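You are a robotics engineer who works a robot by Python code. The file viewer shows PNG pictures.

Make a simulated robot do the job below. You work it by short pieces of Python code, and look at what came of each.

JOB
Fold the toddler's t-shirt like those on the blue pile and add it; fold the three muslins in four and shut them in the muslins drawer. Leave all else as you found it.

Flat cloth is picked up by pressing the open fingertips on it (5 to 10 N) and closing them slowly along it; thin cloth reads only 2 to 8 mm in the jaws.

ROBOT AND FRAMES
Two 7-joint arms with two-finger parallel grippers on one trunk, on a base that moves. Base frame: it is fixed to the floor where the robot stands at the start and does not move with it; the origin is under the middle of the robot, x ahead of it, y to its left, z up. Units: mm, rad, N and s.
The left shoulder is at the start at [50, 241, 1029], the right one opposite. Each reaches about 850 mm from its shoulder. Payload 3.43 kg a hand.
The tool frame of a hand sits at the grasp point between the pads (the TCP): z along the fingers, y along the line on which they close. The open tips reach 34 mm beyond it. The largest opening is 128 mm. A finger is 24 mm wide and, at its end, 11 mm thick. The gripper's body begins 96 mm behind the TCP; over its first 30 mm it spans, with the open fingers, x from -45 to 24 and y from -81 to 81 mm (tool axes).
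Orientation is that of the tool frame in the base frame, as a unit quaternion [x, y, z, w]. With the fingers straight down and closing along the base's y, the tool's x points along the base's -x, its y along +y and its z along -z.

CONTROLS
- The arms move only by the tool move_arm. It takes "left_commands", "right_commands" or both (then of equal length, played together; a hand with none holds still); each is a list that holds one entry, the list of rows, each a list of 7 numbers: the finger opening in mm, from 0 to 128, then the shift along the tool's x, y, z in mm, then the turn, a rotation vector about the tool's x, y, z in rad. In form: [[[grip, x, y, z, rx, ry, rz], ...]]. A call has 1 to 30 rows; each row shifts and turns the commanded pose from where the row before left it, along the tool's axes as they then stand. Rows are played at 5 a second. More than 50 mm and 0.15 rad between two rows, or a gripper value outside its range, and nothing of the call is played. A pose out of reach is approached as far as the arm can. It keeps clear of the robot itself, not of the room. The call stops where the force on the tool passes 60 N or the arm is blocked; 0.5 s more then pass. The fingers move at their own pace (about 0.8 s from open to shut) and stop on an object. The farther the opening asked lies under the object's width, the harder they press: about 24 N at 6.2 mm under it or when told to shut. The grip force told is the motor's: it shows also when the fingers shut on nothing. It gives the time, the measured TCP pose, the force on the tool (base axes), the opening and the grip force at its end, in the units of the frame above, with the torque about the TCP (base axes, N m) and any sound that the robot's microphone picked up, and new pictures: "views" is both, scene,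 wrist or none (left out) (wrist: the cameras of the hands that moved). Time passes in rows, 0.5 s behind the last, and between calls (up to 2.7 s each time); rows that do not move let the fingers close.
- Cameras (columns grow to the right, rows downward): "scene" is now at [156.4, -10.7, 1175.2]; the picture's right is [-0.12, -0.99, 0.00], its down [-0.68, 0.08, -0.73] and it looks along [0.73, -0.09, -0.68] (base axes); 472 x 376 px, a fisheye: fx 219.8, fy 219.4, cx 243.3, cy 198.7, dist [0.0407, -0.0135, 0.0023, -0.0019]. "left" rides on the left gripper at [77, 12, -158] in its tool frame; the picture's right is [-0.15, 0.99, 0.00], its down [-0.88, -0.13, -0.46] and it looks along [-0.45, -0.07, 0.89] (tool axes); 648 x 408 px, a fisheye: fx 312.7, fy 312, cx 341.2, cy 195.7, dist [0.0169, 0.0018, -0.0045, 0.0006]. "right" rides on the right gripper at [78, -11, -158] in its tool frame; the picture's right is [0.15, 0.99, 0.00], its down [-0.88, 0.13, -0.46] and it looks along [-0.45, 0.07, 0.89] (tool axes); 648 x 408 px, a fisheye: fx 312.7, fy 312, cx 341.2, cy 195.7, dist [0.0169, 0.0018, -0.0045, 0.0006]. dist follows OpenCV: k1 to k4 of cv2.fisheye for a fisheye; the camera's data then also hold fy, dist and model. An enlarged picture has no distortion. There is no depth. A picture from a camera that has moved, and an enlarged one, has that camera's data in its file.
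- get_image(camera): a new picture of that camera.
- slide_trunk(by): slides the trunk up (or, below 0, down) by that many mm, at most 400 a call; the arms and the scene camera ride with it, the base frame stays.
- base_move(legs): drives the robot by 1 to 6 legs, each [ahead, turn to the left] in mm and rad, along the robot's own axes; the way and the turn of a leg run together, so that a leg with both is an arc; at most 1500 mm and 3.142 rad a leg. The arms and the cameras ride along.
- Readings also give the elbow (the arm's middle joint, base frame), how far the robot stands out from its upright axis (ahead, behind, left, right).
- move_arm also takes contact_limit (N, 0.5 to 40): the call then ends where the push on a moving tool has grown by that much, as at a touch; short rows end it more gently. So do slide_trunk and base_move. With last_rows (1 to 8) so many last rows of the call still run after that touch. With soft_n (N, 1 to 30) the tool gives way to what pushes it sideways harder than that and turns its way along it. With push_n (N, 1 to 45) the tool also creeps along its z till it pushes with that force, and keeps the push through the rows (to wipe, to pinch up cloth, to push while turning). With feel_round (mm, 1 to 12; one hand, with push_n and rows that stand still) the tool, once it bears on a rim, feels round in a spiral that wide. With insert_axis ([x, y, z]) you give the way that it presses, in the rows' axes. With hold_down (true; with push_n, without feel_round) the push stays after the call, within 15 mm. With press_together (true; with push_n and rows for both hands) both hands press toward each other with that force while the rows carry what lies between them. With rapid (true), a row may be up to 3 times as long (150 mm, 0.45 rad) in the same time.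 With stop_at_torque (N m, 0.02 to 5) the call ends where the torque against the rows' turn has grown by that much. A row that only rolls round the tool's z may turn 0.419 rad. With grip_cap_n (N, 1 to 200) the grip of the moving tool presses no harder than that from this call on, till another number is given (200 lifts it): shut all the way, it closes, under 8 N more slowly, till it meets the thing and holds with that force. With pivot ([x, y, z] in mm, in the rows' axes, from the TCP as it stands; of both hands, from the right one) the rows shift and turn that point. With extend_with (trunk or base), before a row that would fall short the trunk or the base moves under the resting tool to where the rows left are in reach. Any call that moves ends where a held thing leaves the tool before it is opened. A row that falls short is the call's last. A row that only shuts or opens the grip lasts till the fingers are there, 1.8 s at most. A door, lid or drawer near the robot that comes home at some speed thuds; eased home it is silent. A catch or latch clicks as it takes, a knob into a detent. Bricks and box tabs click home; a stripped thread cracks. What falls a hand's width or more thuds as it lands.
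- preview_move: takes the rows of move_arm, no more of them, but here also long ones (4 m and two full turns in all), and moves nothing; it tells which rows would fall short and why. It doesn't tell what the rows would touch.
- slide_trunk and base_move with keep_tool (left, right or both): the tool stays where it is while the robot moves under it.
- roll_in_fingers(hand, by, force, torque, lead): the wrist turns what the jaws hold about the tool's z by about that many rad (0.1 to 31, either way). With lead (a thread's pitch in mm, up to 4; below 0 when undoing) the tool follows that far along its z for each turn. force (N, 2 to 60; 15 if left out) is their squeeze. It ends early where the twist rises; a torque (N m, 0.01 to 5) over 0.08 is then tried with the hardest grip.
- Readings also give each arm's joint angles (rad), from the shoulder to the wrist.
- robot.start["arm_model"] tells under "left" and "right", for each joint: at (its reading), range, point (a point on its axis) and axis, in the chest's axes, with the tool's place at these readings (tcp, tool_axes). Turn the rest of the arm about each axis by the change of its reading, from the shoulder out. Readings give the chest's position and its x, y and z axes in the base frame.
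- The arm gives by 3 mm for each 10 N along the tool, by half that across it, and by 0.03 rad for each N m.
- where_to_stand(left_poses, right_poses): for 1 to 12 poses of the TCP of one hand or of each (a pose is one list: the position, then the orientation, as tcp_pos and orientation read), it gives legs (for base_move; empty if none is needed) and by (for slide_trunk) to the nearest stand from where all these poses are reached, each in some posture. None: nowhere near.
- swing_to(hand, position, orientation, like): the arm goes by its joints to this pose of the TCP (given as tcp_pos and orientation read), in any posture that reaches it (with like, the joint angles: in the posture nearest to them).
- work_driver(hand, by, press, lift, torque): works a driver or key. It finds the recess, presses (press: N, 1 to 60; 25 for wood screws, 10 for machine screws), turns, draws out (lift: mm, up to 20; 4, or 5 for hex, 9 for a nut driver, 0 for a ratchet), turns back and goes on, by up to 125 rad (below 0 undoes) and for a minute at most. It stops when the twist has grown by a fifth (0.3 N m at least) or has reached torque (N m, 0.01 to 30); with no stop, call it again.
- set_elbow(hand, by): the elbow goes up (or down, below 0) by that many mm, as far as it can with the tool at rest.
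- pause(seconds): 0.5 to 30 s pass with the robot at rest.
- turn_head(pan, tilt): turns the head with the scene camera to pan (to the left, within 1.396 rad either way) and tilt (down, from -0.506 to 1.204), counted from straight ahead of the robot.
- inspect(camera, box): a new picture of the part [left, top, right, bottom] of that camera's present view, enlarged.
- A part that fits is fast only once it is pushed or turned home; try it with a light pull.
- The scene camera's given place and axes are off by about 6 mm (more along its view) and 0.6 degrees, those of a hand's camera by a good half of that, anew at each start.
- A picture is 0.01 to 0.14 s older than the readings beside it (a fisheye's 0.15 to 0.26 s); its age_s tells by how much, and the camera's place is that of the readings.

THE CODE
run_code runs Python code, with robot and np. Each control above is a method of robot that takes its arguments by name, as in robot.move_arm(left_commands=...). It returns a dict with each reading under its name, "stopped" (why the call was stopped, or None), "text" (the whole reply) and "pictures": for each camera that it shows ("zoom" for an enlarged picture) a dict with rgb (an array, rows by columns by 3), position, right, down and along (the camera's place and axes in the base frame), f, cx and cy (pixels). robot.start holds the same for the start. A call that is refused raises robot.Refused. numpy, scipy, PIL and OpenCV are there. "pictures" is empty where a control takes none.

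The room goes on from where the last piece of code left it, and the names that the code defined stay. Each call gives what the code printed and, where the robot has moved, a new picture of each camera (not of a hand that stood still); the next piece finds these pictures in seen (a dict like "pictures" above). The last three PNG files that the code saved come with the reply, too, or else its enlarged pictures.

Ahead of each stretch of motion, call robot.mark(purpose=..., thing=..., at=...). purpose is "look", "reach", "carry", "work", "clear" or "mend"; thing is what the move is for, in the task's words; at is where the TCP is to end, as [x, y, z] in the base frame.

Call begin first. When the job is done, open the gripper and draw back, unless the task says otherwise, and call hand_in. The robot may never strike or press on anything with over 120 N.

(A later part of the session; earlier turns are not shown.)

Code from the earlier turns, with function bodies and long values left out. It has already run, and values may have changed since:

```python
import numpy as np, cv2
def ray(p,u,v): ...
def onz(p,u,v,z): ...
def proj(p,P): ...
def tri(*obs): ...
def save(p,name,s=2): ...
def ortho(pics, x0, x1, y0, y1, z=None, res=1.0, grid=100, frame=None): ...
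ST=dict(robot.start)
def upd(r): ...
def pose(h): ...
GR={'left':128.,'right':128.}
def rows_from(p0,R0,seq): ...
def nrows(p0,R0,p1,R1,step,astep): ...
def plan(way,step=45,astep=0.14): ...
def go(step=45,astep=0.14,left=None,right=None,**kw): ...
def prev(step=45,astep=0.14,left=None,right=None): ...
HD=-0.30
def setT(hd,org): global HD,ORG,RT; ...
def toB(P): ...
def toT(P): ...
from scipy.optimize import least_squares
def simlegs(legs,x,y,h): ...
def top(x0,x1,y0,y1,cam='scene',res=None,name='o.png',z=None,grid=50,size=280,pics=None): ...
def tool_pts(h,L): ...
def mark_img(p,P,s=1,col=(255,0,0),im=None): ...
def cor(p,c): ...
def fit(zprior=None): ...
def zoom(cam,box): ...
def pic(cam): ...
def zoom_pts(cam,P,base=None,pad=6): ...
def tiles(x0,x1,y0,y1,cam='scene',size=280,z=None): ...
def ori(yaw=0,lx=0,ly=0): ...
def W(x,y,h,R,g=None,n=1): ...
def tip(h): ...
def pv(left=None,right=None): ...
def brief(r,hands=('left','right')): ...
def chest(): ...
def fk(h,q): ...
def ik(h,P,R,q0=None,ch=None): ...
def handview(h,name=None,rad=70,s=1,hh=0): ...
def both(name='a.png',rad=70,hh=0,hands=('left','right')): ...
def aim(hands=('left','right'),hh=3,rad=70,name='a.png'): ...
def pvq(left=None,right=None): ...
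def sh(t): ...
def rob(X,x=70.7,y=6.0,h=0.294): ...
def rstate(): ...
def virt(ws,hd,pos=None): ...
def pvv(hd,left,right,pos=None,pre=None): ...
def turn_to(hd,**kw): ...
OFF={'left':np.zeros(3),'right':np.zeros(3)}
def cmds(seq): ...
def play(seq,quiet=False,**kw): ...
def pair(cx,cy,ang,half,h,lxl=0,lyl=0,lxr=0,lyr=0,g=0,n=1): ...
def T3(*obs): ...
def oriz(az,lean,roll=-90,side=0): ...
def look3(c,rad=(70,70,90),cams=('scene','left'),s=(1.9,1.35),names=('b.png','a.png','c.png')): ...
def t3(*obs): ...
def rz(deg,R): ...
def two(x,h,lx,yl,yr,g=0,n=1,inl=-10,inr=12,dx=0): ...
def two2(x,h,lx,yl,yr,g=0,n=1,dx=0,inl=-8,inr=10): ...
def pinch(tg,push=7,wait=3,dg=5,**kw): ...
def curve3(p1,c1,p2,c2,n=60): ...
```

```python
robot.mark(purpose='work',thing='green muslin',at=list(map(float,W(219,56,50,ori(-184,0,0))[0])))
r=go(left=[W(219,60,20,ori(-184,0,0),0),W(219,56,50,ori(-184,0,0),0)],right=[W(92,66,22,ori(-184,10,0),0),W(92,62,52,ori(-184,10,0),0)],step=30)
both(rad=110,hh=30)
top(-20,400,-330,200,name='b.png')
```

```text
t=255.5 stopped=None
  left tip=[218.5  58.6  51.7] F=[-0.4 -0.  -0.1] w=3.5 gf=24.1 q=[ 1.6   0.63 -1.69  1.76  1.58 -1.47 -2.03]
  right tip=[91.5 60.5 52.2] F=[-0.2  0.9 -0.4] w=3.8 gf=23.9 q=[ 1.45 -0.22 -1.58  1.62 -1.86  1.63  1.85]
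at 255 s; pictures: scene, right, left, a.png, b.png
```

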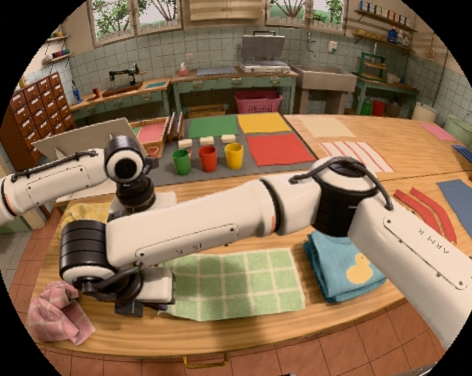

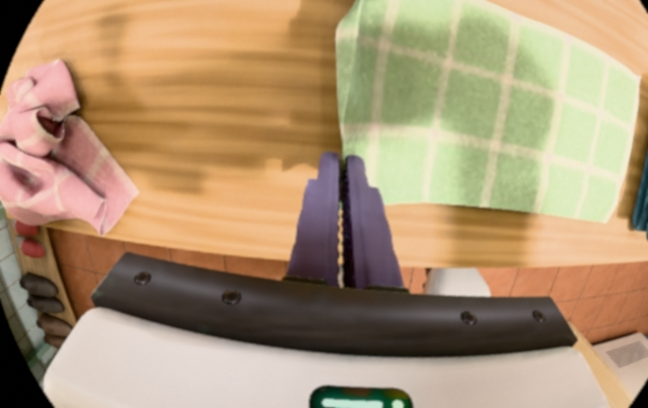

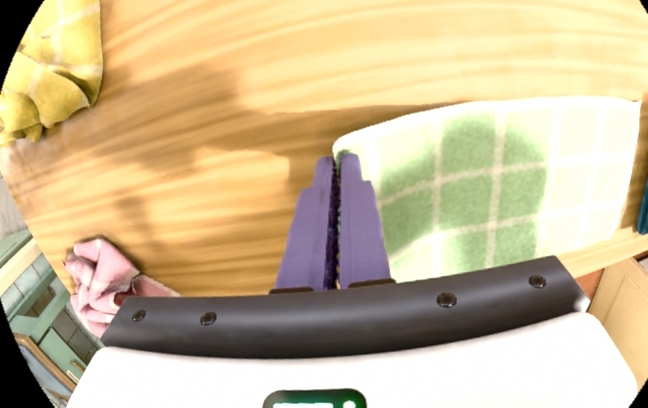

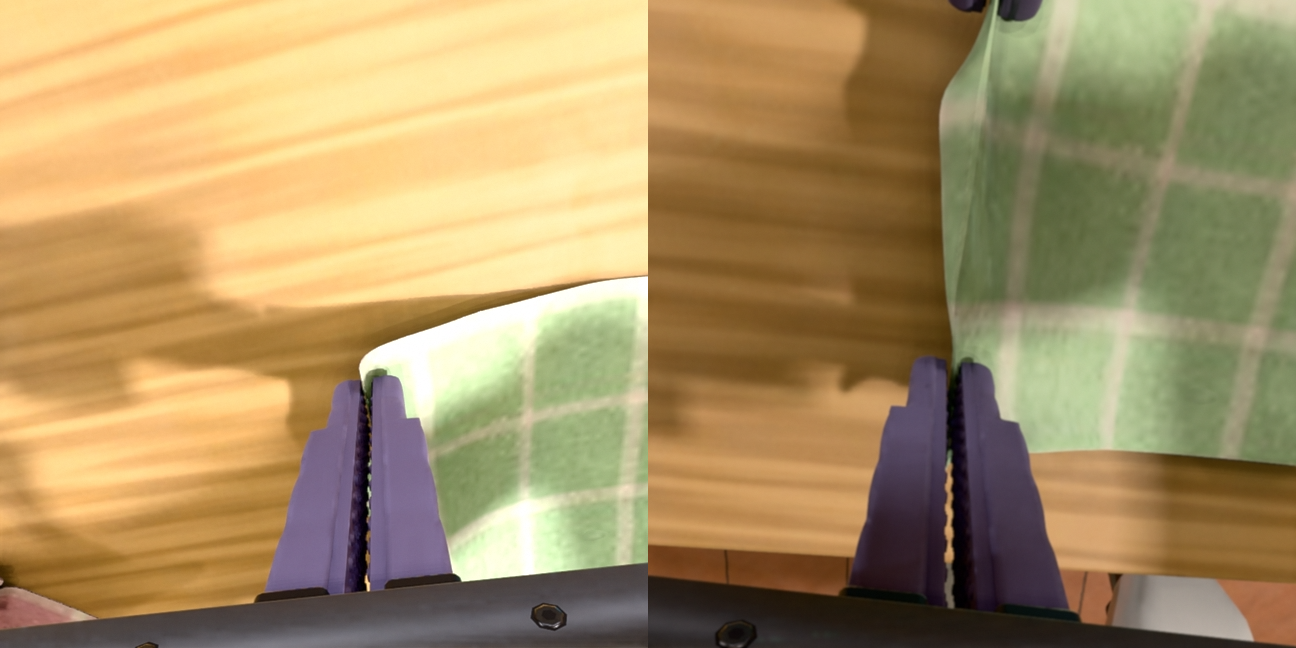

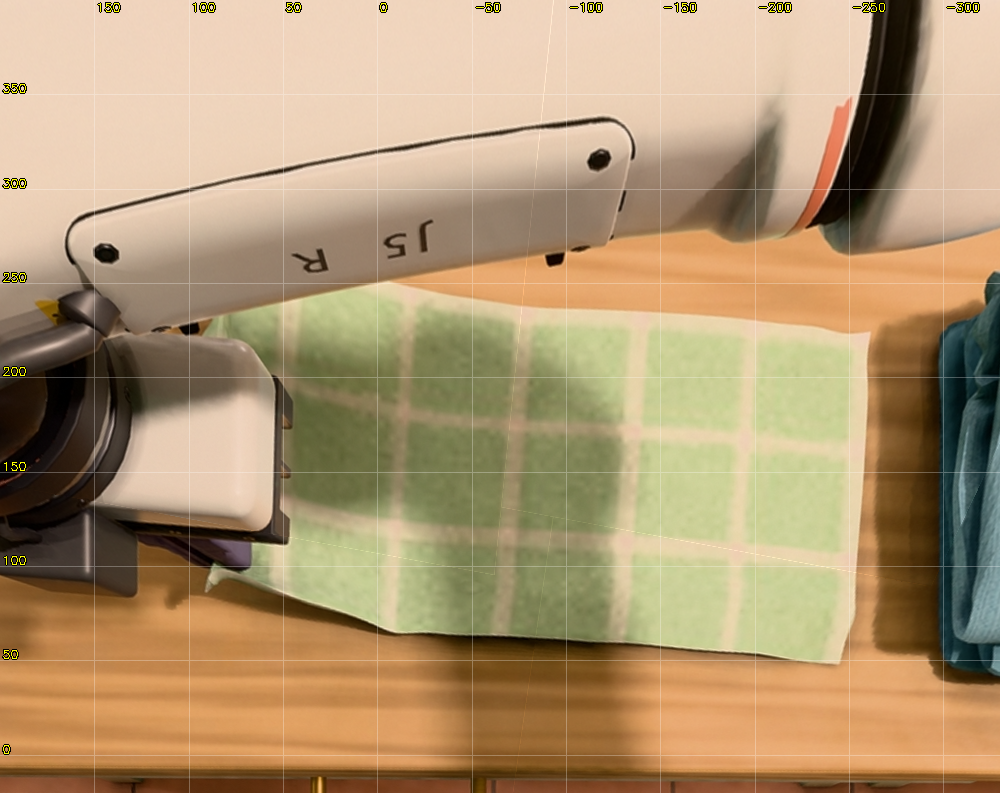

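```python
ps=look3((219,58,45),rad=(45,45,40),cams=('right','left'))
print(tip('left'))
```

```text
[218.4661913   58.57381243  51.70088321]
at 255 s; pictures: b.png, a.png
```

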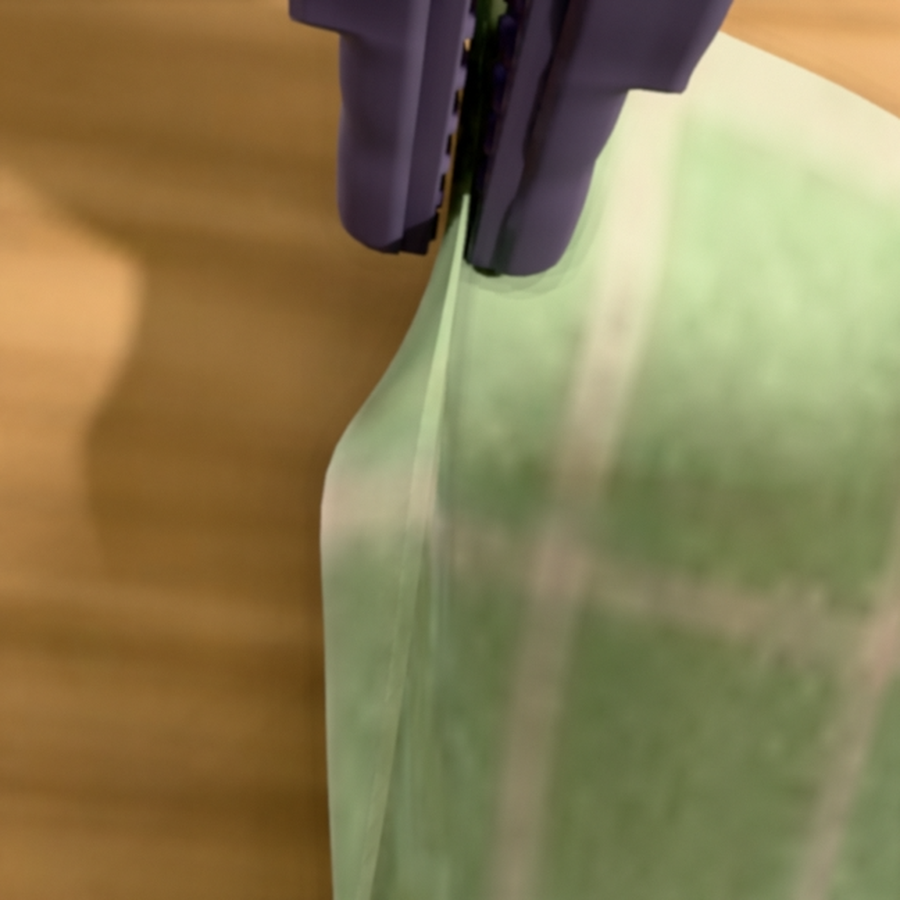

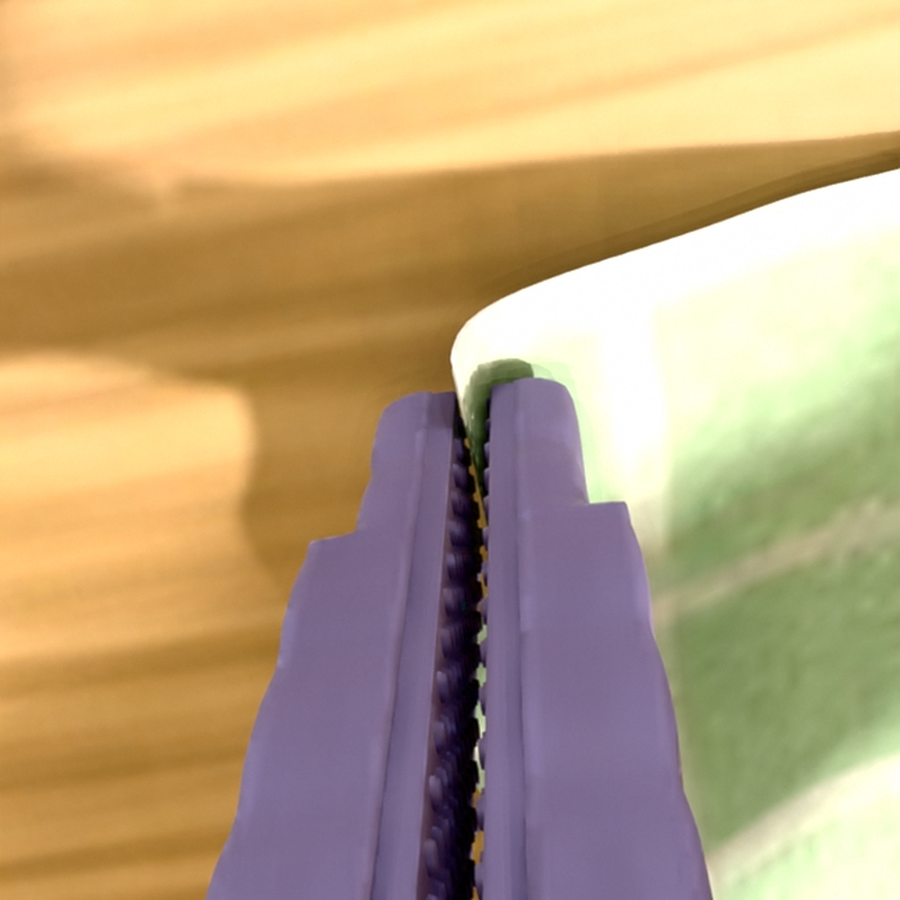

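```python
def nf(y,h,ly,g=0,n=1,dx=0,lxl=0,lxr=10):
    # near/far pair following the strip's axis (-4.3 deg)
    k=(y-58)*0.062
    return W(219+k+dx,y-2,h,ori(-184,lxl,ly),g,n), W(90+k+dx,y+7,h+1,ori(-184,lxr,ly),g,n)
A=[nf(55,80,6),nf(0,118,10),nf(-50,128,10)]
B=[nf(-120,112,14),nf(-185,70,20),nf(-222,34,24),nf(-232,18,25)]
C=[nf(-237,18,25,18),nf(-258,34,14,18),nf(-258,90,10,24)]
L=lambda S:[a for a,b in S]; Rr=lambda S:[b for a,b in S]
print(sh(pvq(left=L(A),right=Rr(A))))
for hd in (-16,-20,-24,-28):
    pvv(hd,L(A[-1:]+B+C),Rr(A[-1:]+B+C))
```

```text
every row is in reach
-16 left hand would fall short: row 4, 5, 6, 7 (row 4: the arm would meet the robot's body; short by 19.0 mm and 0.035 rad; the last pose is in reach with the trunk moved by -50.0 mm
-20 left hand would fall short: row 5, 6 (row 5: the arm would meet the robot's body; short by 14.0 mm and 0.017 rad; another posture of the arm reaches the last pose
-24 every row is in reach
-28 every row is in reach
at 255 s; pictures: scene
```

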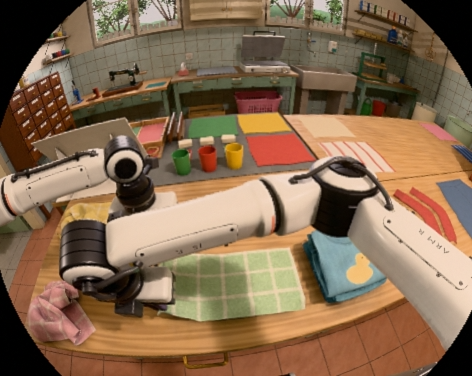

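```python
robot.mark(purpose='work',thing='green muslin',at=list(map(float,B[-1][0][0])))
r=go(left=L(A),right=Rr(A),step=35)
if not r['stopped']:
    r=turn_to(-25,keep_tool='both'); brief(r)
    top(-20,400,-330,200,name='b.png')
    both(rad=160,hh=40)
```

```text
t=256.9 stopped=None
  left tip=[212.5 -55.  128.5] F=[-1.1  0.2  0.2] w=3.5 gf=24.2 q=[ 1.74  0.16 -1.64  1.45  1.7  -1.71 -1.87]
  right tip=[ 85.6 -40.2 126.8] F=[ 2.2 -0.3 -0.6] w=3.8 gf=23.2 q=[ 1.49  0.24 -1.36  2.12 -1.75  1.64  1.85]
turn None [-246.5  -64.5  -25.2]
t=260.8 stopped=None
  left tip=[212.3 -59.  128.9] F=[-1.6 -0.2 -0.5] w=3.5 gf=23.6 q=[ 1.78  0.7  -1.68  1.87  1.73 -1.72 -1.61]
  right tip=[ 85.4 -43.2 127. ] F=[ 0.7 -0.9 -0.6] w=3.8 gf=23.6 q=[ 1.51 -0.12 -1.4   1.83 -1.75  1.57  1.56]
at 261 s; pictures: scene, right, left, b.png, a.png
```

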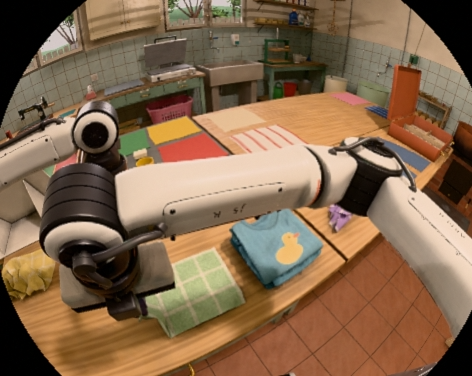

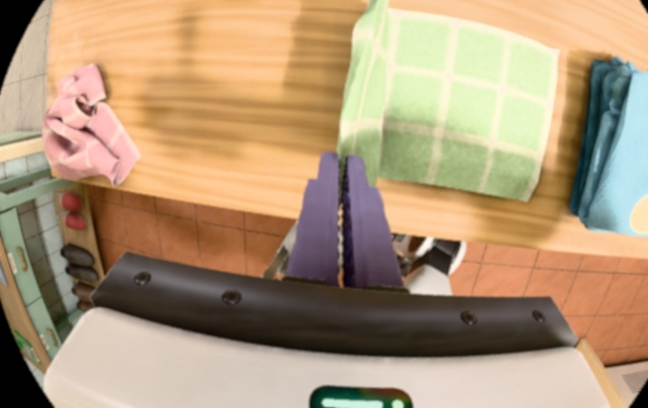

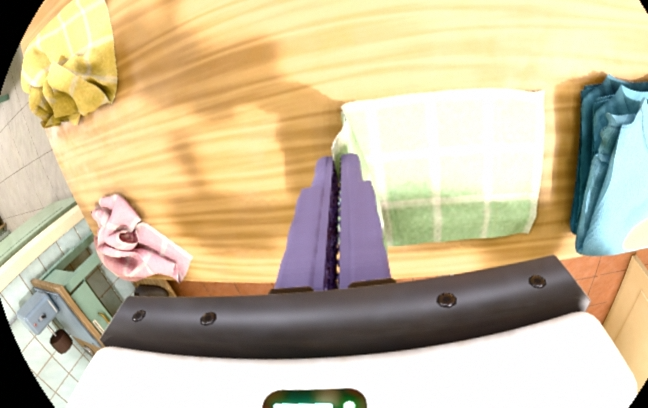

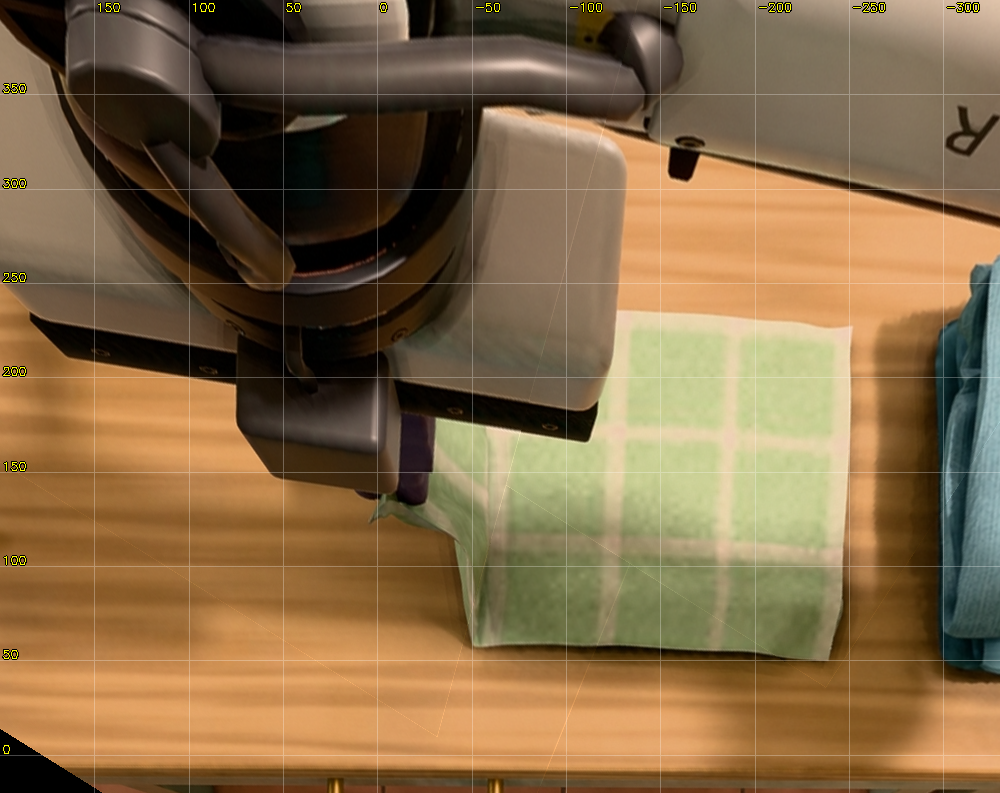

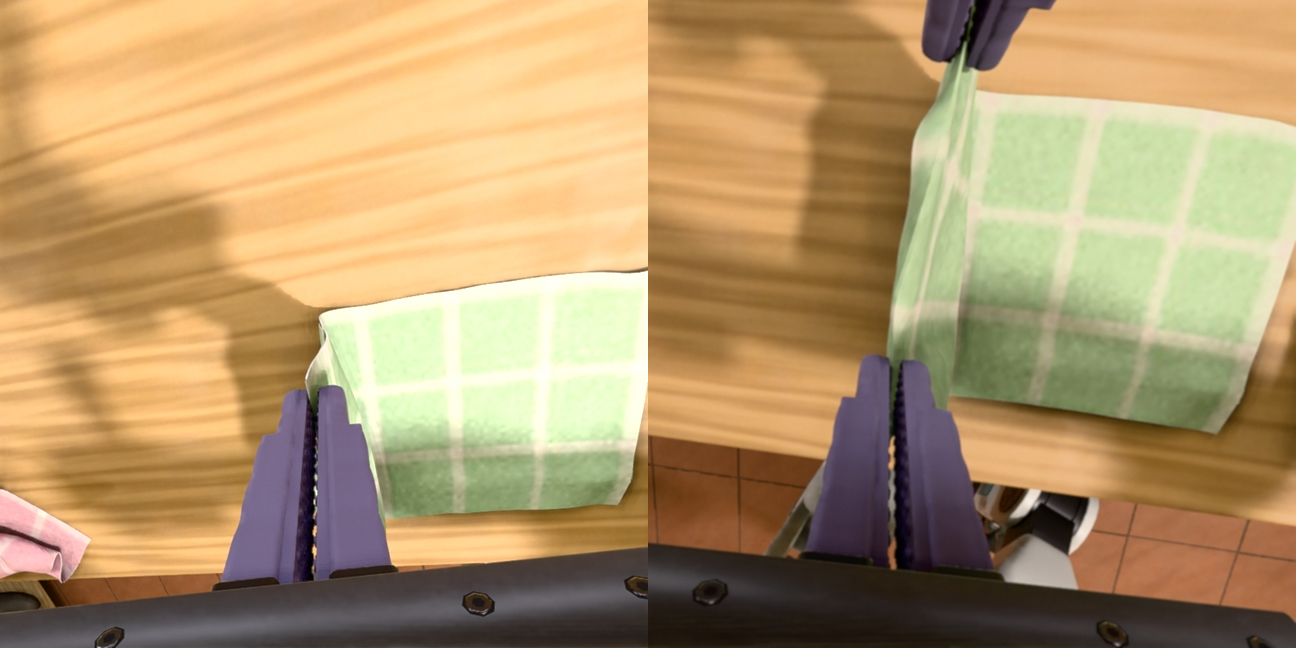

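```python
top(20,280,-330,0,cam='right',name='a.png',res=0.4)
top(20,280,-330,0,cam='left',name='b.png',res=0.4)
ps=look3((225,-59,120),rad=(45,45,45),cams=('left',),names=('c.png',))
```

```text
at 261 s; pictures: a.png, b.png, c.png
```

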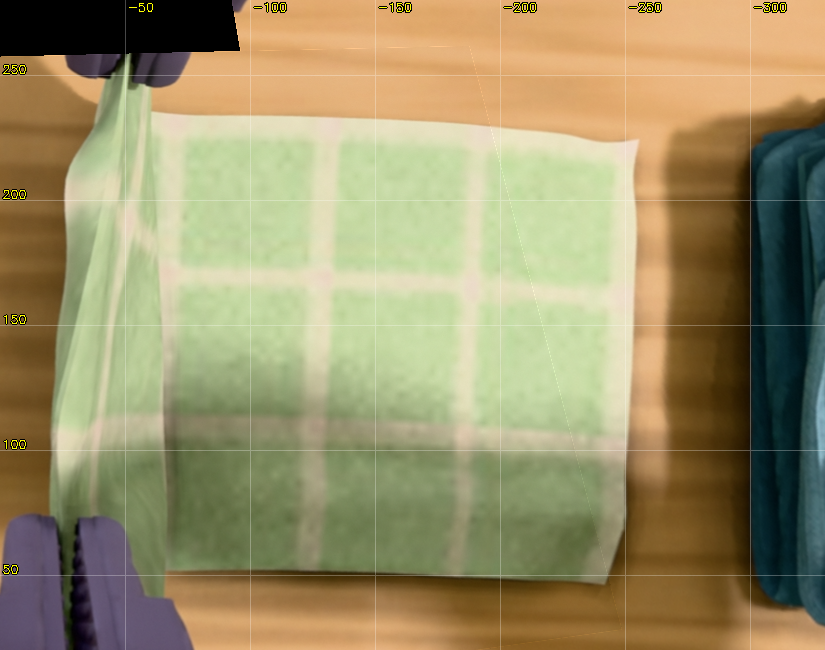

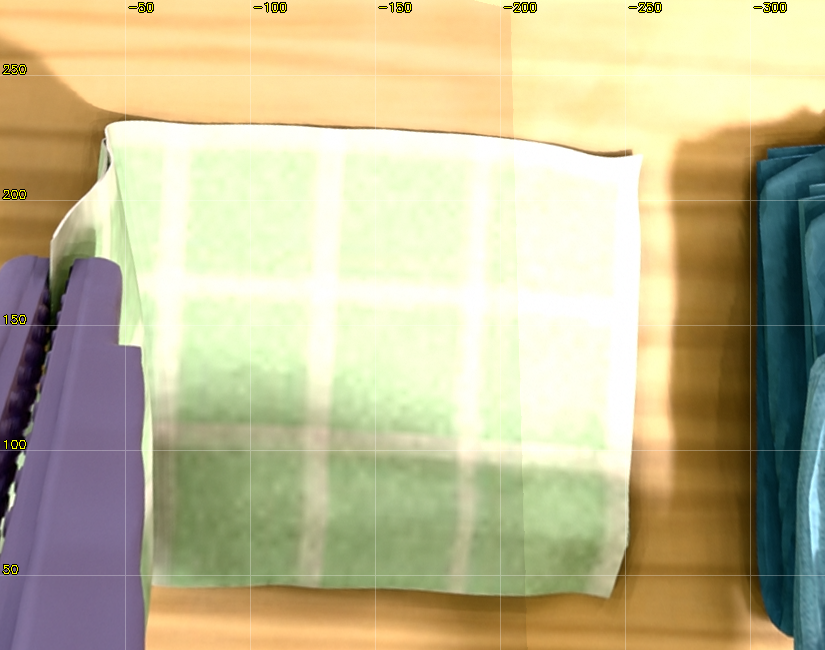

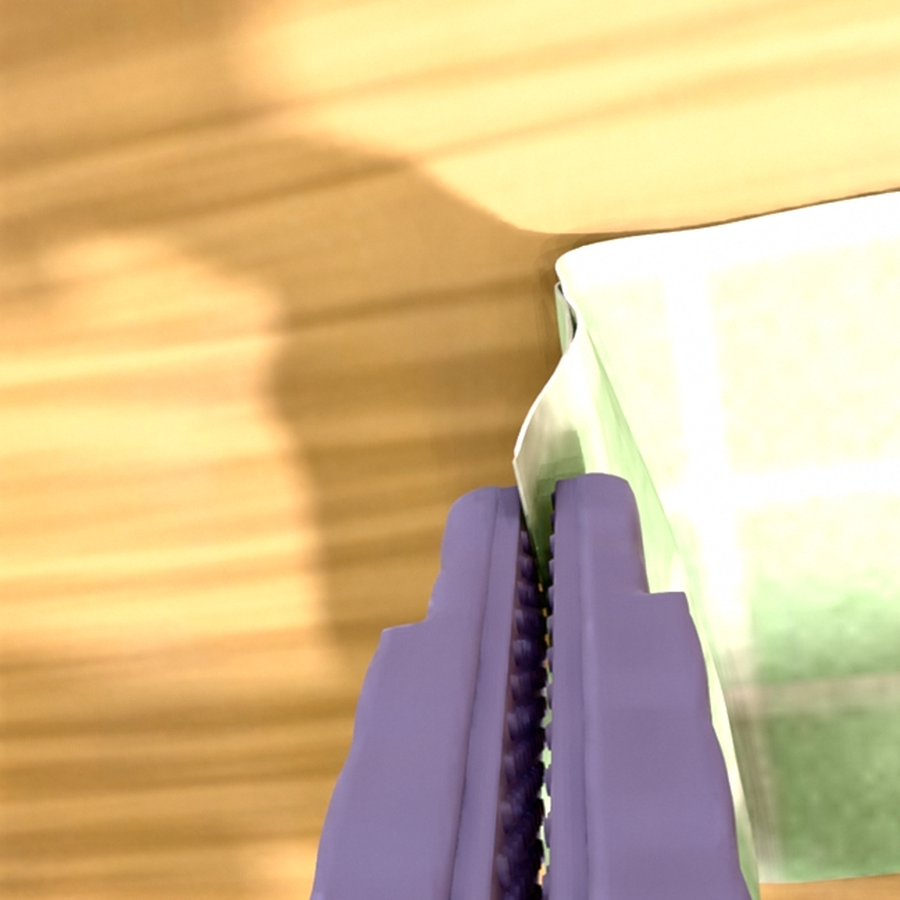

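```python
B=[nf(-120,112,14),nf(-185,72,20),nf(-224,36,24),nf(-236,19,25)]
print(sh(pvq(left=L(B),right=Rr(B))))
r=go(left=L(B),right=Rr(B),step=25)
both(rad=90,hh=10)
top(0,300,-350,0,name='b.png')
```

```text
every row is in reach
t=263.4 stopped=None
  left tip=[ 199.4 -238.5   15.9] F=[-0.4  0.8  0.8] w=3.5 gf=23.4 q=[ 1.5  -0.2  -1.83  0.8   1.63 -1.78 -1.78]
  right tip=[  74.7 -227.1   19.1] F=[ 0.3  0.8 -0.2] w=3.7 gf=24.0 q=[ 1.14  0.68 -1.39  2.07 -1.77  1.2   0.96]
at 263 s; pictures: scene, right, left, a.png, b.png
```

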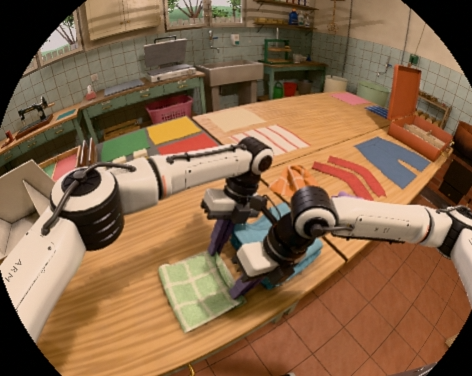

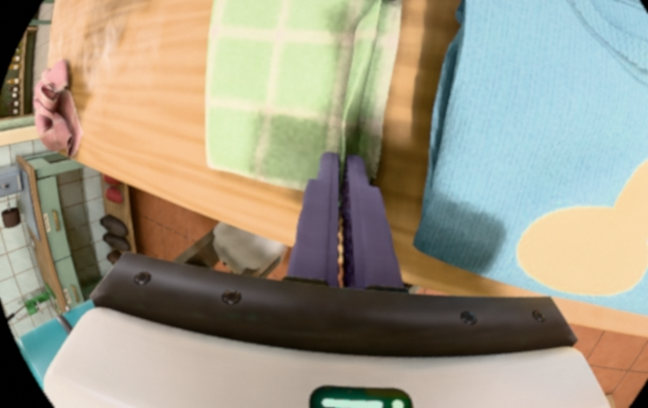

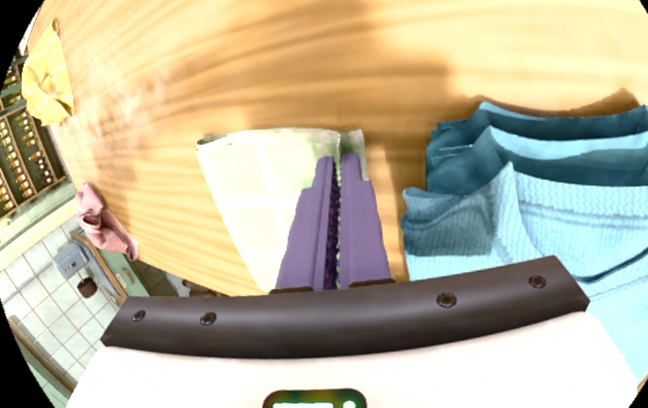

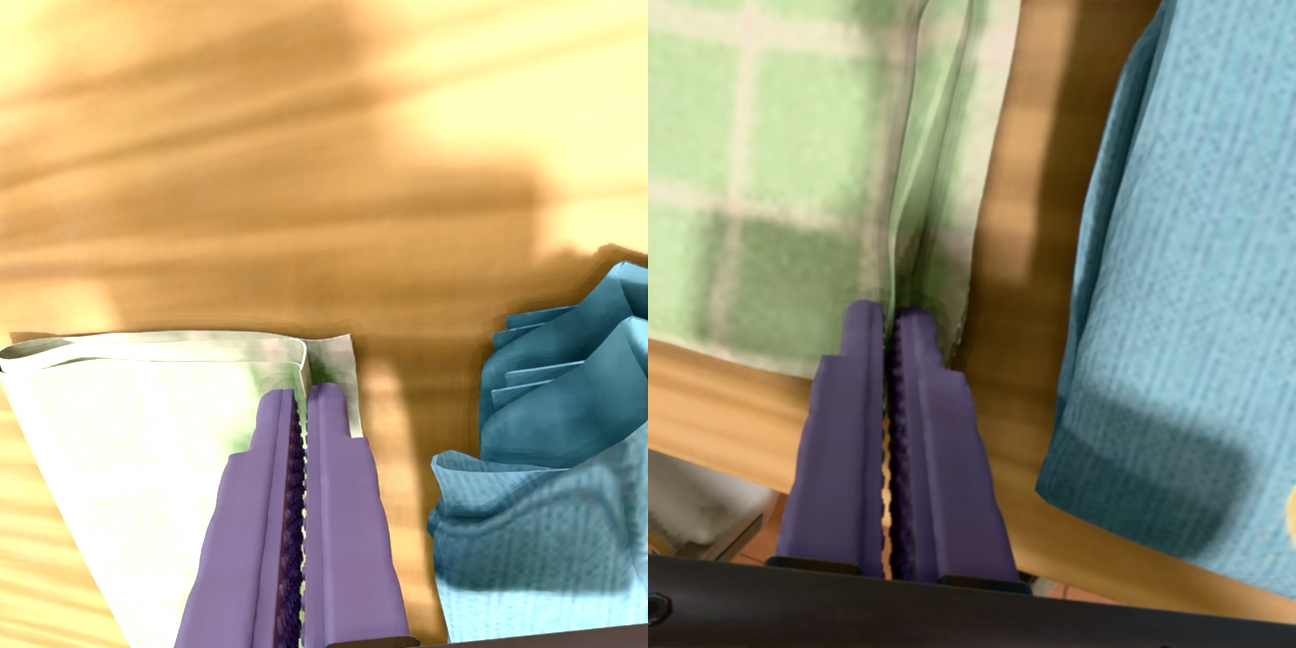

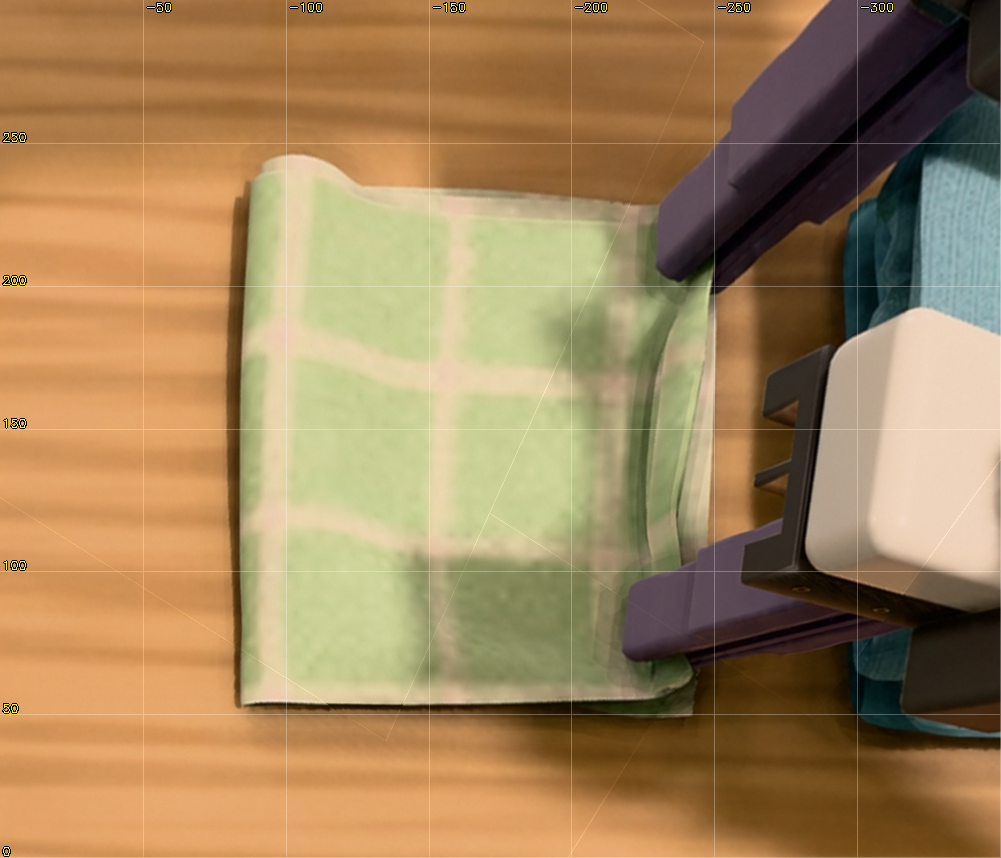

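```python
C=[nf(-232,17,24,0),nf(-235,18,22,18,2),nf(-252,34,10,20,2),nf(-250,60,6,20),nf(-225,120,0,30)]
print(sh(pvq(left=L(C),right=Rr(C))))
robot.mark(purpose='clear',thing='green muslin',at=list(map(float,C[-1][0][0])))
r=go(left=L(C),right=Rr(C),step=25)
both(rad=130,hh=5)
top(0,300,-350,0,name='b.png')
```

```text
every row is in reach
t=265.8 stopped=None
  left tip=[ 201.5 -225.5  122.5] F=[ 0.4 -0.6  0.4] w=30.2 gf=0.0 q=[ 1.7   0.3  -1.6   1.51  1.69 -1.58 -1.57]
  right tip=[  68.5 -219.9  121. ] F=[ 0.4 -1.  -0.8] w=30.0 gf=0.0 q=[ 1.5   0.34 -1.37  2.11 -1.71  1.7   1.37]
at 266 s; pictures: scene, right, left, a.png, b.png
```

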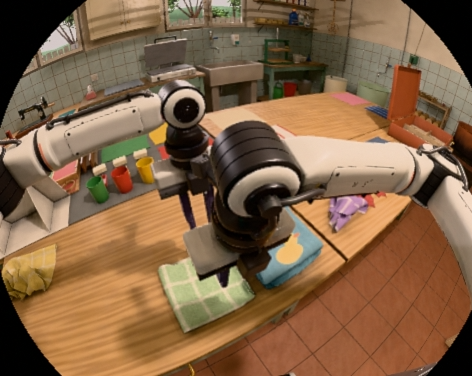

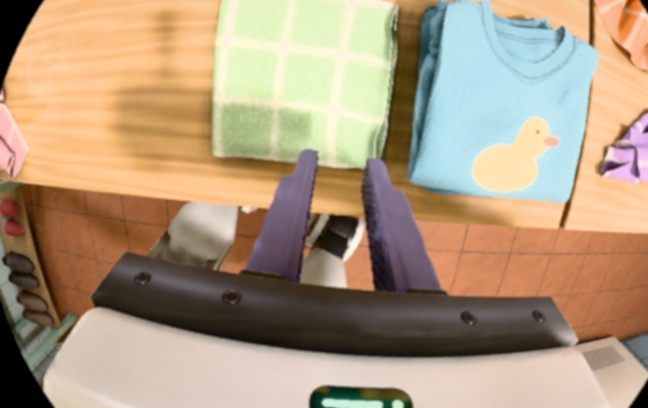

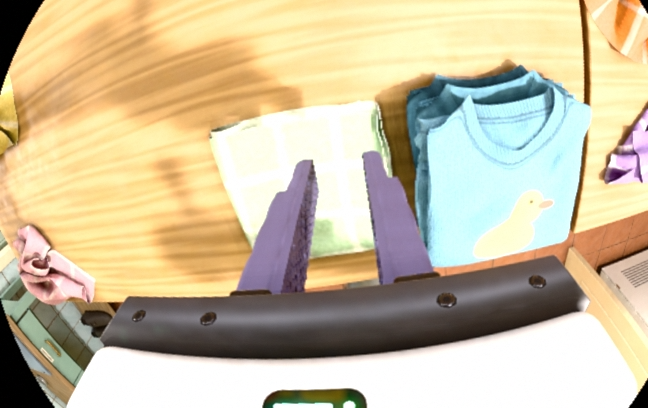

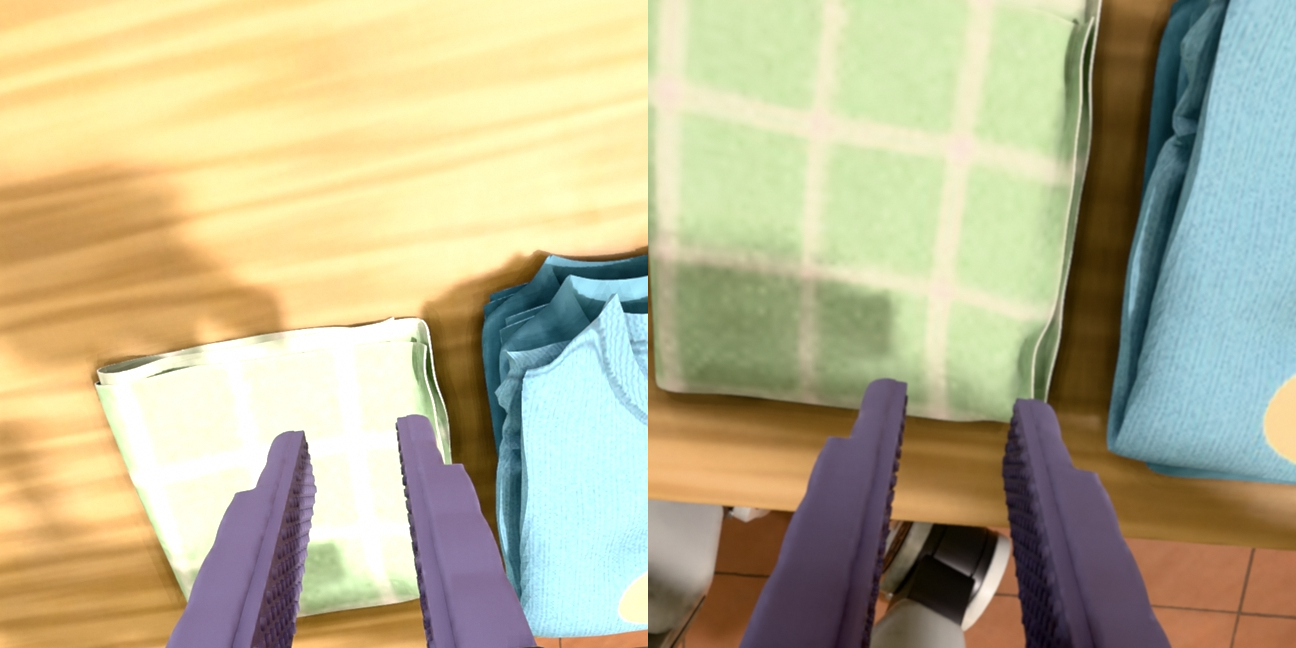

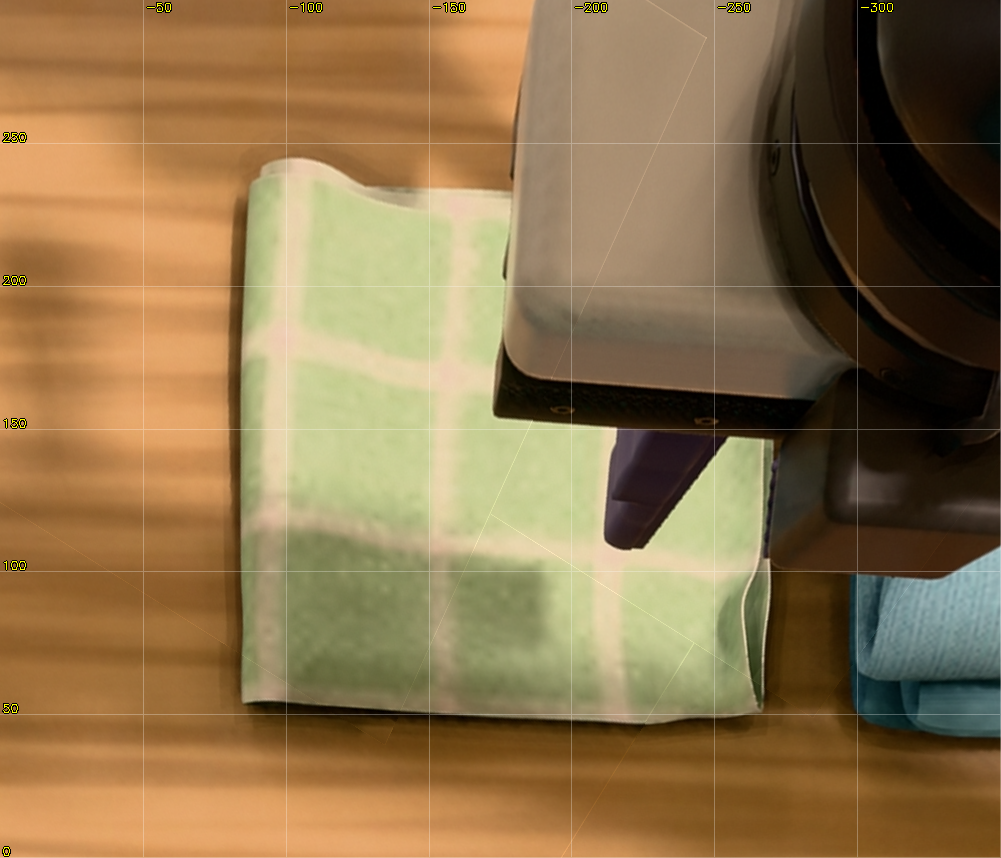

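```python
print(ST['text'][:2500])
ps=look3((130,-255,10),rad=(100,40,20),cams=('right','left'))
z=pic('right'); save(z,'c.png',1.6)
```

```text
time: 0.0
left_tcp_pos: [468.0, 200.6, 836.0]
left_orientation: [-0.001, 1.0, 0.0, 0.0]
left_wrist_force: [0.5, -0.2, -0.2]
left_moment: [0.02, -0.02, 0.01]
left_grip_width: 128.1
left_grasp_force: 0.1
left_joint angles: [1.473, 0.738, -1.306, 1.749, 1.534, -1.778, 1.0]
left_elbow: [293.1, 432.4, 1008.4]
right_tcp_pos: [420.1, -131.4, 921.0]
right_orientation: [-0.001, 1.0, 0.001, 0.0]
right_wrist_force: [-0.3, -0.9, -0.2]
right_moment: [0.0, 0.06, 0.0]
right_grip_width: 128.2
right_grasp_force: 0.0
right_joint angles: [1.698, 0.595, -1.312, 1.817, -1.382, 1.861, -1.878]
right_elbow: [313.0, -400.7, 1065.7]
trunk travel left (down, up): [-200.0, 201.0]
robot x, y, heading: [2.6, 0.8, 0.001]
stands out: [515.0, 280.0, 503.0, 464.0]
chest position: [0.2, -0.5, 1028.5]
chest axes: [[1.0, 0.0, 0.0], [0.0, 1.0, 0.0], [0.0, 0.0, 1.0]]
head pan, tilt: [-0.122, 0.752]
at 266 s; pictures: b.png, a.png, c.png
```

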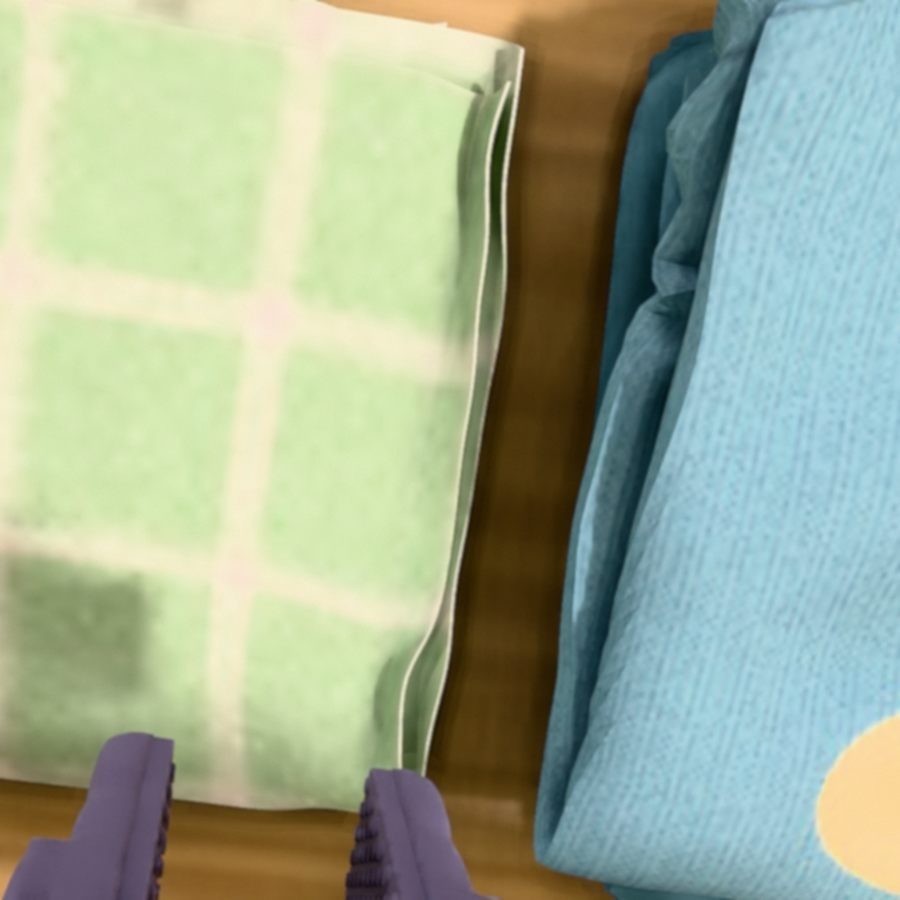

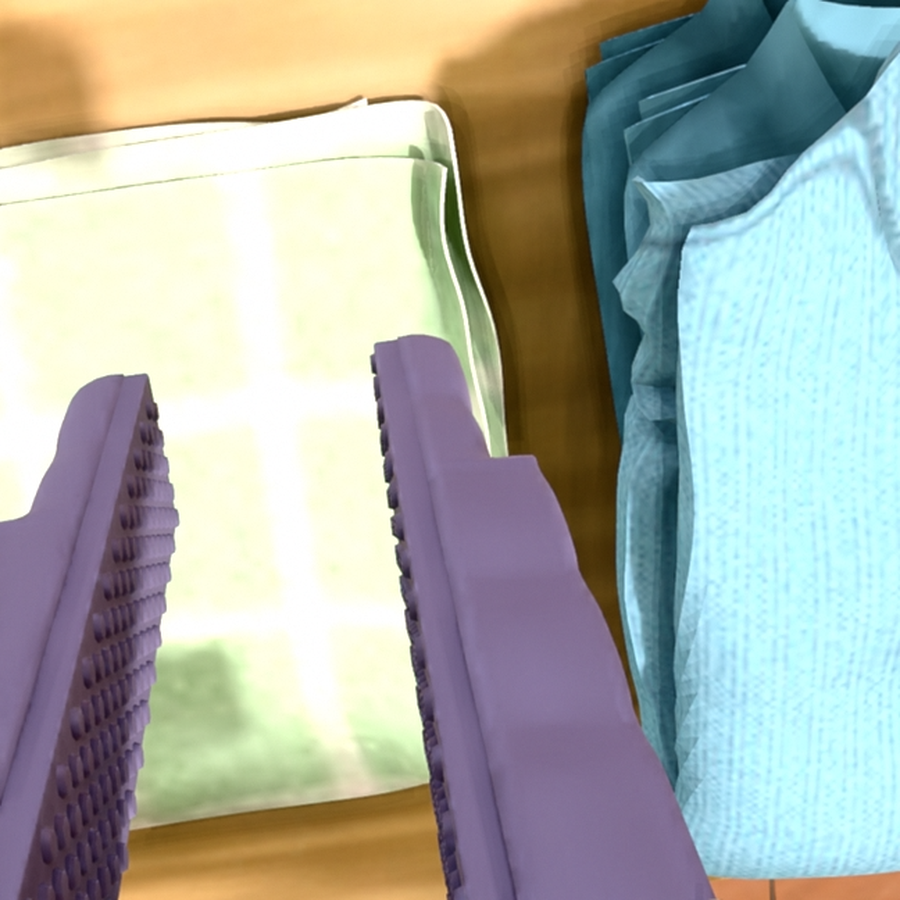

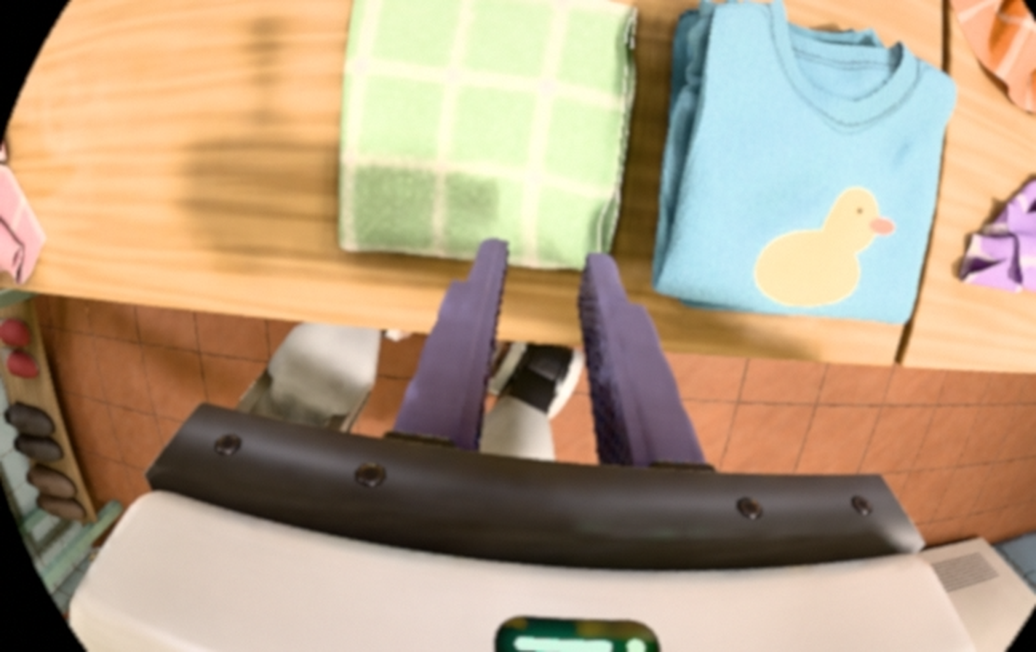

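```python
for k in ('robot x, y, heading','stands out','left_elbow','right_elbow','trunk travel left (down, up)','head pan, tilt'): print(k,ST[k])
print(toT([-30,400,0]),toT([0,0,0]),np.degrees(HD))
print(toT(ST['left_elbow']),toT(ST['right_elbow']))
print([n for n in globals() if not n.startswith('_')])
```

```text
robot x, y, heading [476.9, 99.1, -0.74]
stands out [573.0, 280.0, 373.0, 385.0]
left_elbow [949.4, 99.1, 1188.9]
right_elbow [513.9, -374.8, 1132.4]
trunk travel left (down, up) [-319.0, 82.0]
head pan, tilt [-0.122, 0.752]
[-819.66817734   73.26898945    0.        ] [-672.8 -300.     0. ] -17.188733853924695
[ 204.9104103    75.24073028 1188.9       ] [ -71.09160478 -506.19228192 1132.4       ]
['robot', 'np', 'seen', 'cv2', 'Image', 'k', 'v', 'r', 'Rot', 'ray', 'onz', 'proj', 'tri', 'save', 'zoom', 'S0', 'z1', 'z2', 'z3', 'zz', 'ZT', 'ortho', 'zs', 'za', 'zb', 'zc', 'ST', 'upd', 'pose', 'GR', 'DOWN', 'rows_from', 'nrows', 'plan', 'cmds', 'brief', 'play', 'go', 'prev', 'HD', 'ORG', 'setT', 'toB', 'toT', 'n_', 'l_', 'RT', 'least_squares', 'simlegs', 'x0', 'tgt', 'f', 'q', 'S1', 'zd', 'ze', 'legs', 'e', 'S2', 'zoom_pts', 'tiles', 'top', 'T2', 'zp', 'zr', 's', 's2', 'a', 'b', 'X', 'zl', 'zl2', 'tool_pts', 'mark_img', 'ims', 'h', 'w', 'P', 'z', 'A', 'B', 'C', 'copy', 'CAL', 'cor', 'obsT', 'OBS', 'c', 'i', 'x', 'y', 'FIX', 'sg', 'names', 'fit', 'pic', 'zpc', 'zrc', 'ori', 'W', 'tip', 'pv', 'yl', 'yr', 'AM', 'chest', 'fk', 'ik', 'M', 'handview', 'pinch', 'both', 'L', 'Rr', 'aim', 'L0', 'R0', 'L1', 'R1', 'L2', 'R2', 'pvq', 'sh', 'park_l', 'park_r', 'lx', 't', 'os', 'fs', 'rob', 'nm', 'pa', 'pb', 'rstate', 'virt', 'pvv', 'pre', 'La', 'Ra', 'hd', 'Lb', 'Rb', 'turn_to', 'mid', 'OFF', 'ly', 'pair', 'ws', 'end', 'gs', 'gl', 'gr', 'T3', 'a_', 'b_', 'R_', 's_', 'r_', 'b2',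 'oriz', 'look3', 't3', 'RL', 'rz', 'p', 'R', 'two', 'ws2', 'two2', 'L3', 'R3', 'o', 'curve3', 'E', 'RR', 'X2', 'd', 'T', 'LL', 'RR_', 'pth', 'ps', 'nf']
at 266 s; pictures: none, as the robot has not moved
```

```python
x,y,hh=rstate()
def mk(q): return [[-q[0],0],[0,q[1]],[q[2],-q[1]+np.radians(0-hh)]]
f=lambda q: np.r_[simlegs(mk(q),x,y,np.radians(hh))[:2]-[-250,175],0.02*(q[0]-170)]
q=least_squares(f,[180,1.7,260]).x; legs=[[float(a),float(b)] for a,b in mk(q)]
print(legs,[np.round(simlegs(legs[:k],x,y,np.radians(hh)),2) for k in (1,2,3)])
Lw=virt([W(130,400,200,ori(-180,0,0),46)],0,(-250,175)); Rw=virt([W(130,-10,200,ori(-180,0,0),46)],0,(-250,175))
print(toT(Lw[0][0]),toT(Rw[0][0]),sh(pvq(left=Lw,right=Rw)))
```

```text
[[-170.0, 0.0], [0.0, 2.1159009700051707], [253.2753087423942, -1.6759009700051708]] [array([-400.29,    8.02,   -0.44]), array([-400.29,    8.02,    1.68]), array([-250.,  175.,    0.])]
[ 193.15593085  -22.68043987 1034.        ] [  18.52075017 -393.62862179 1034.        ] every row is in reach
at 266 s; pictures: scene
```

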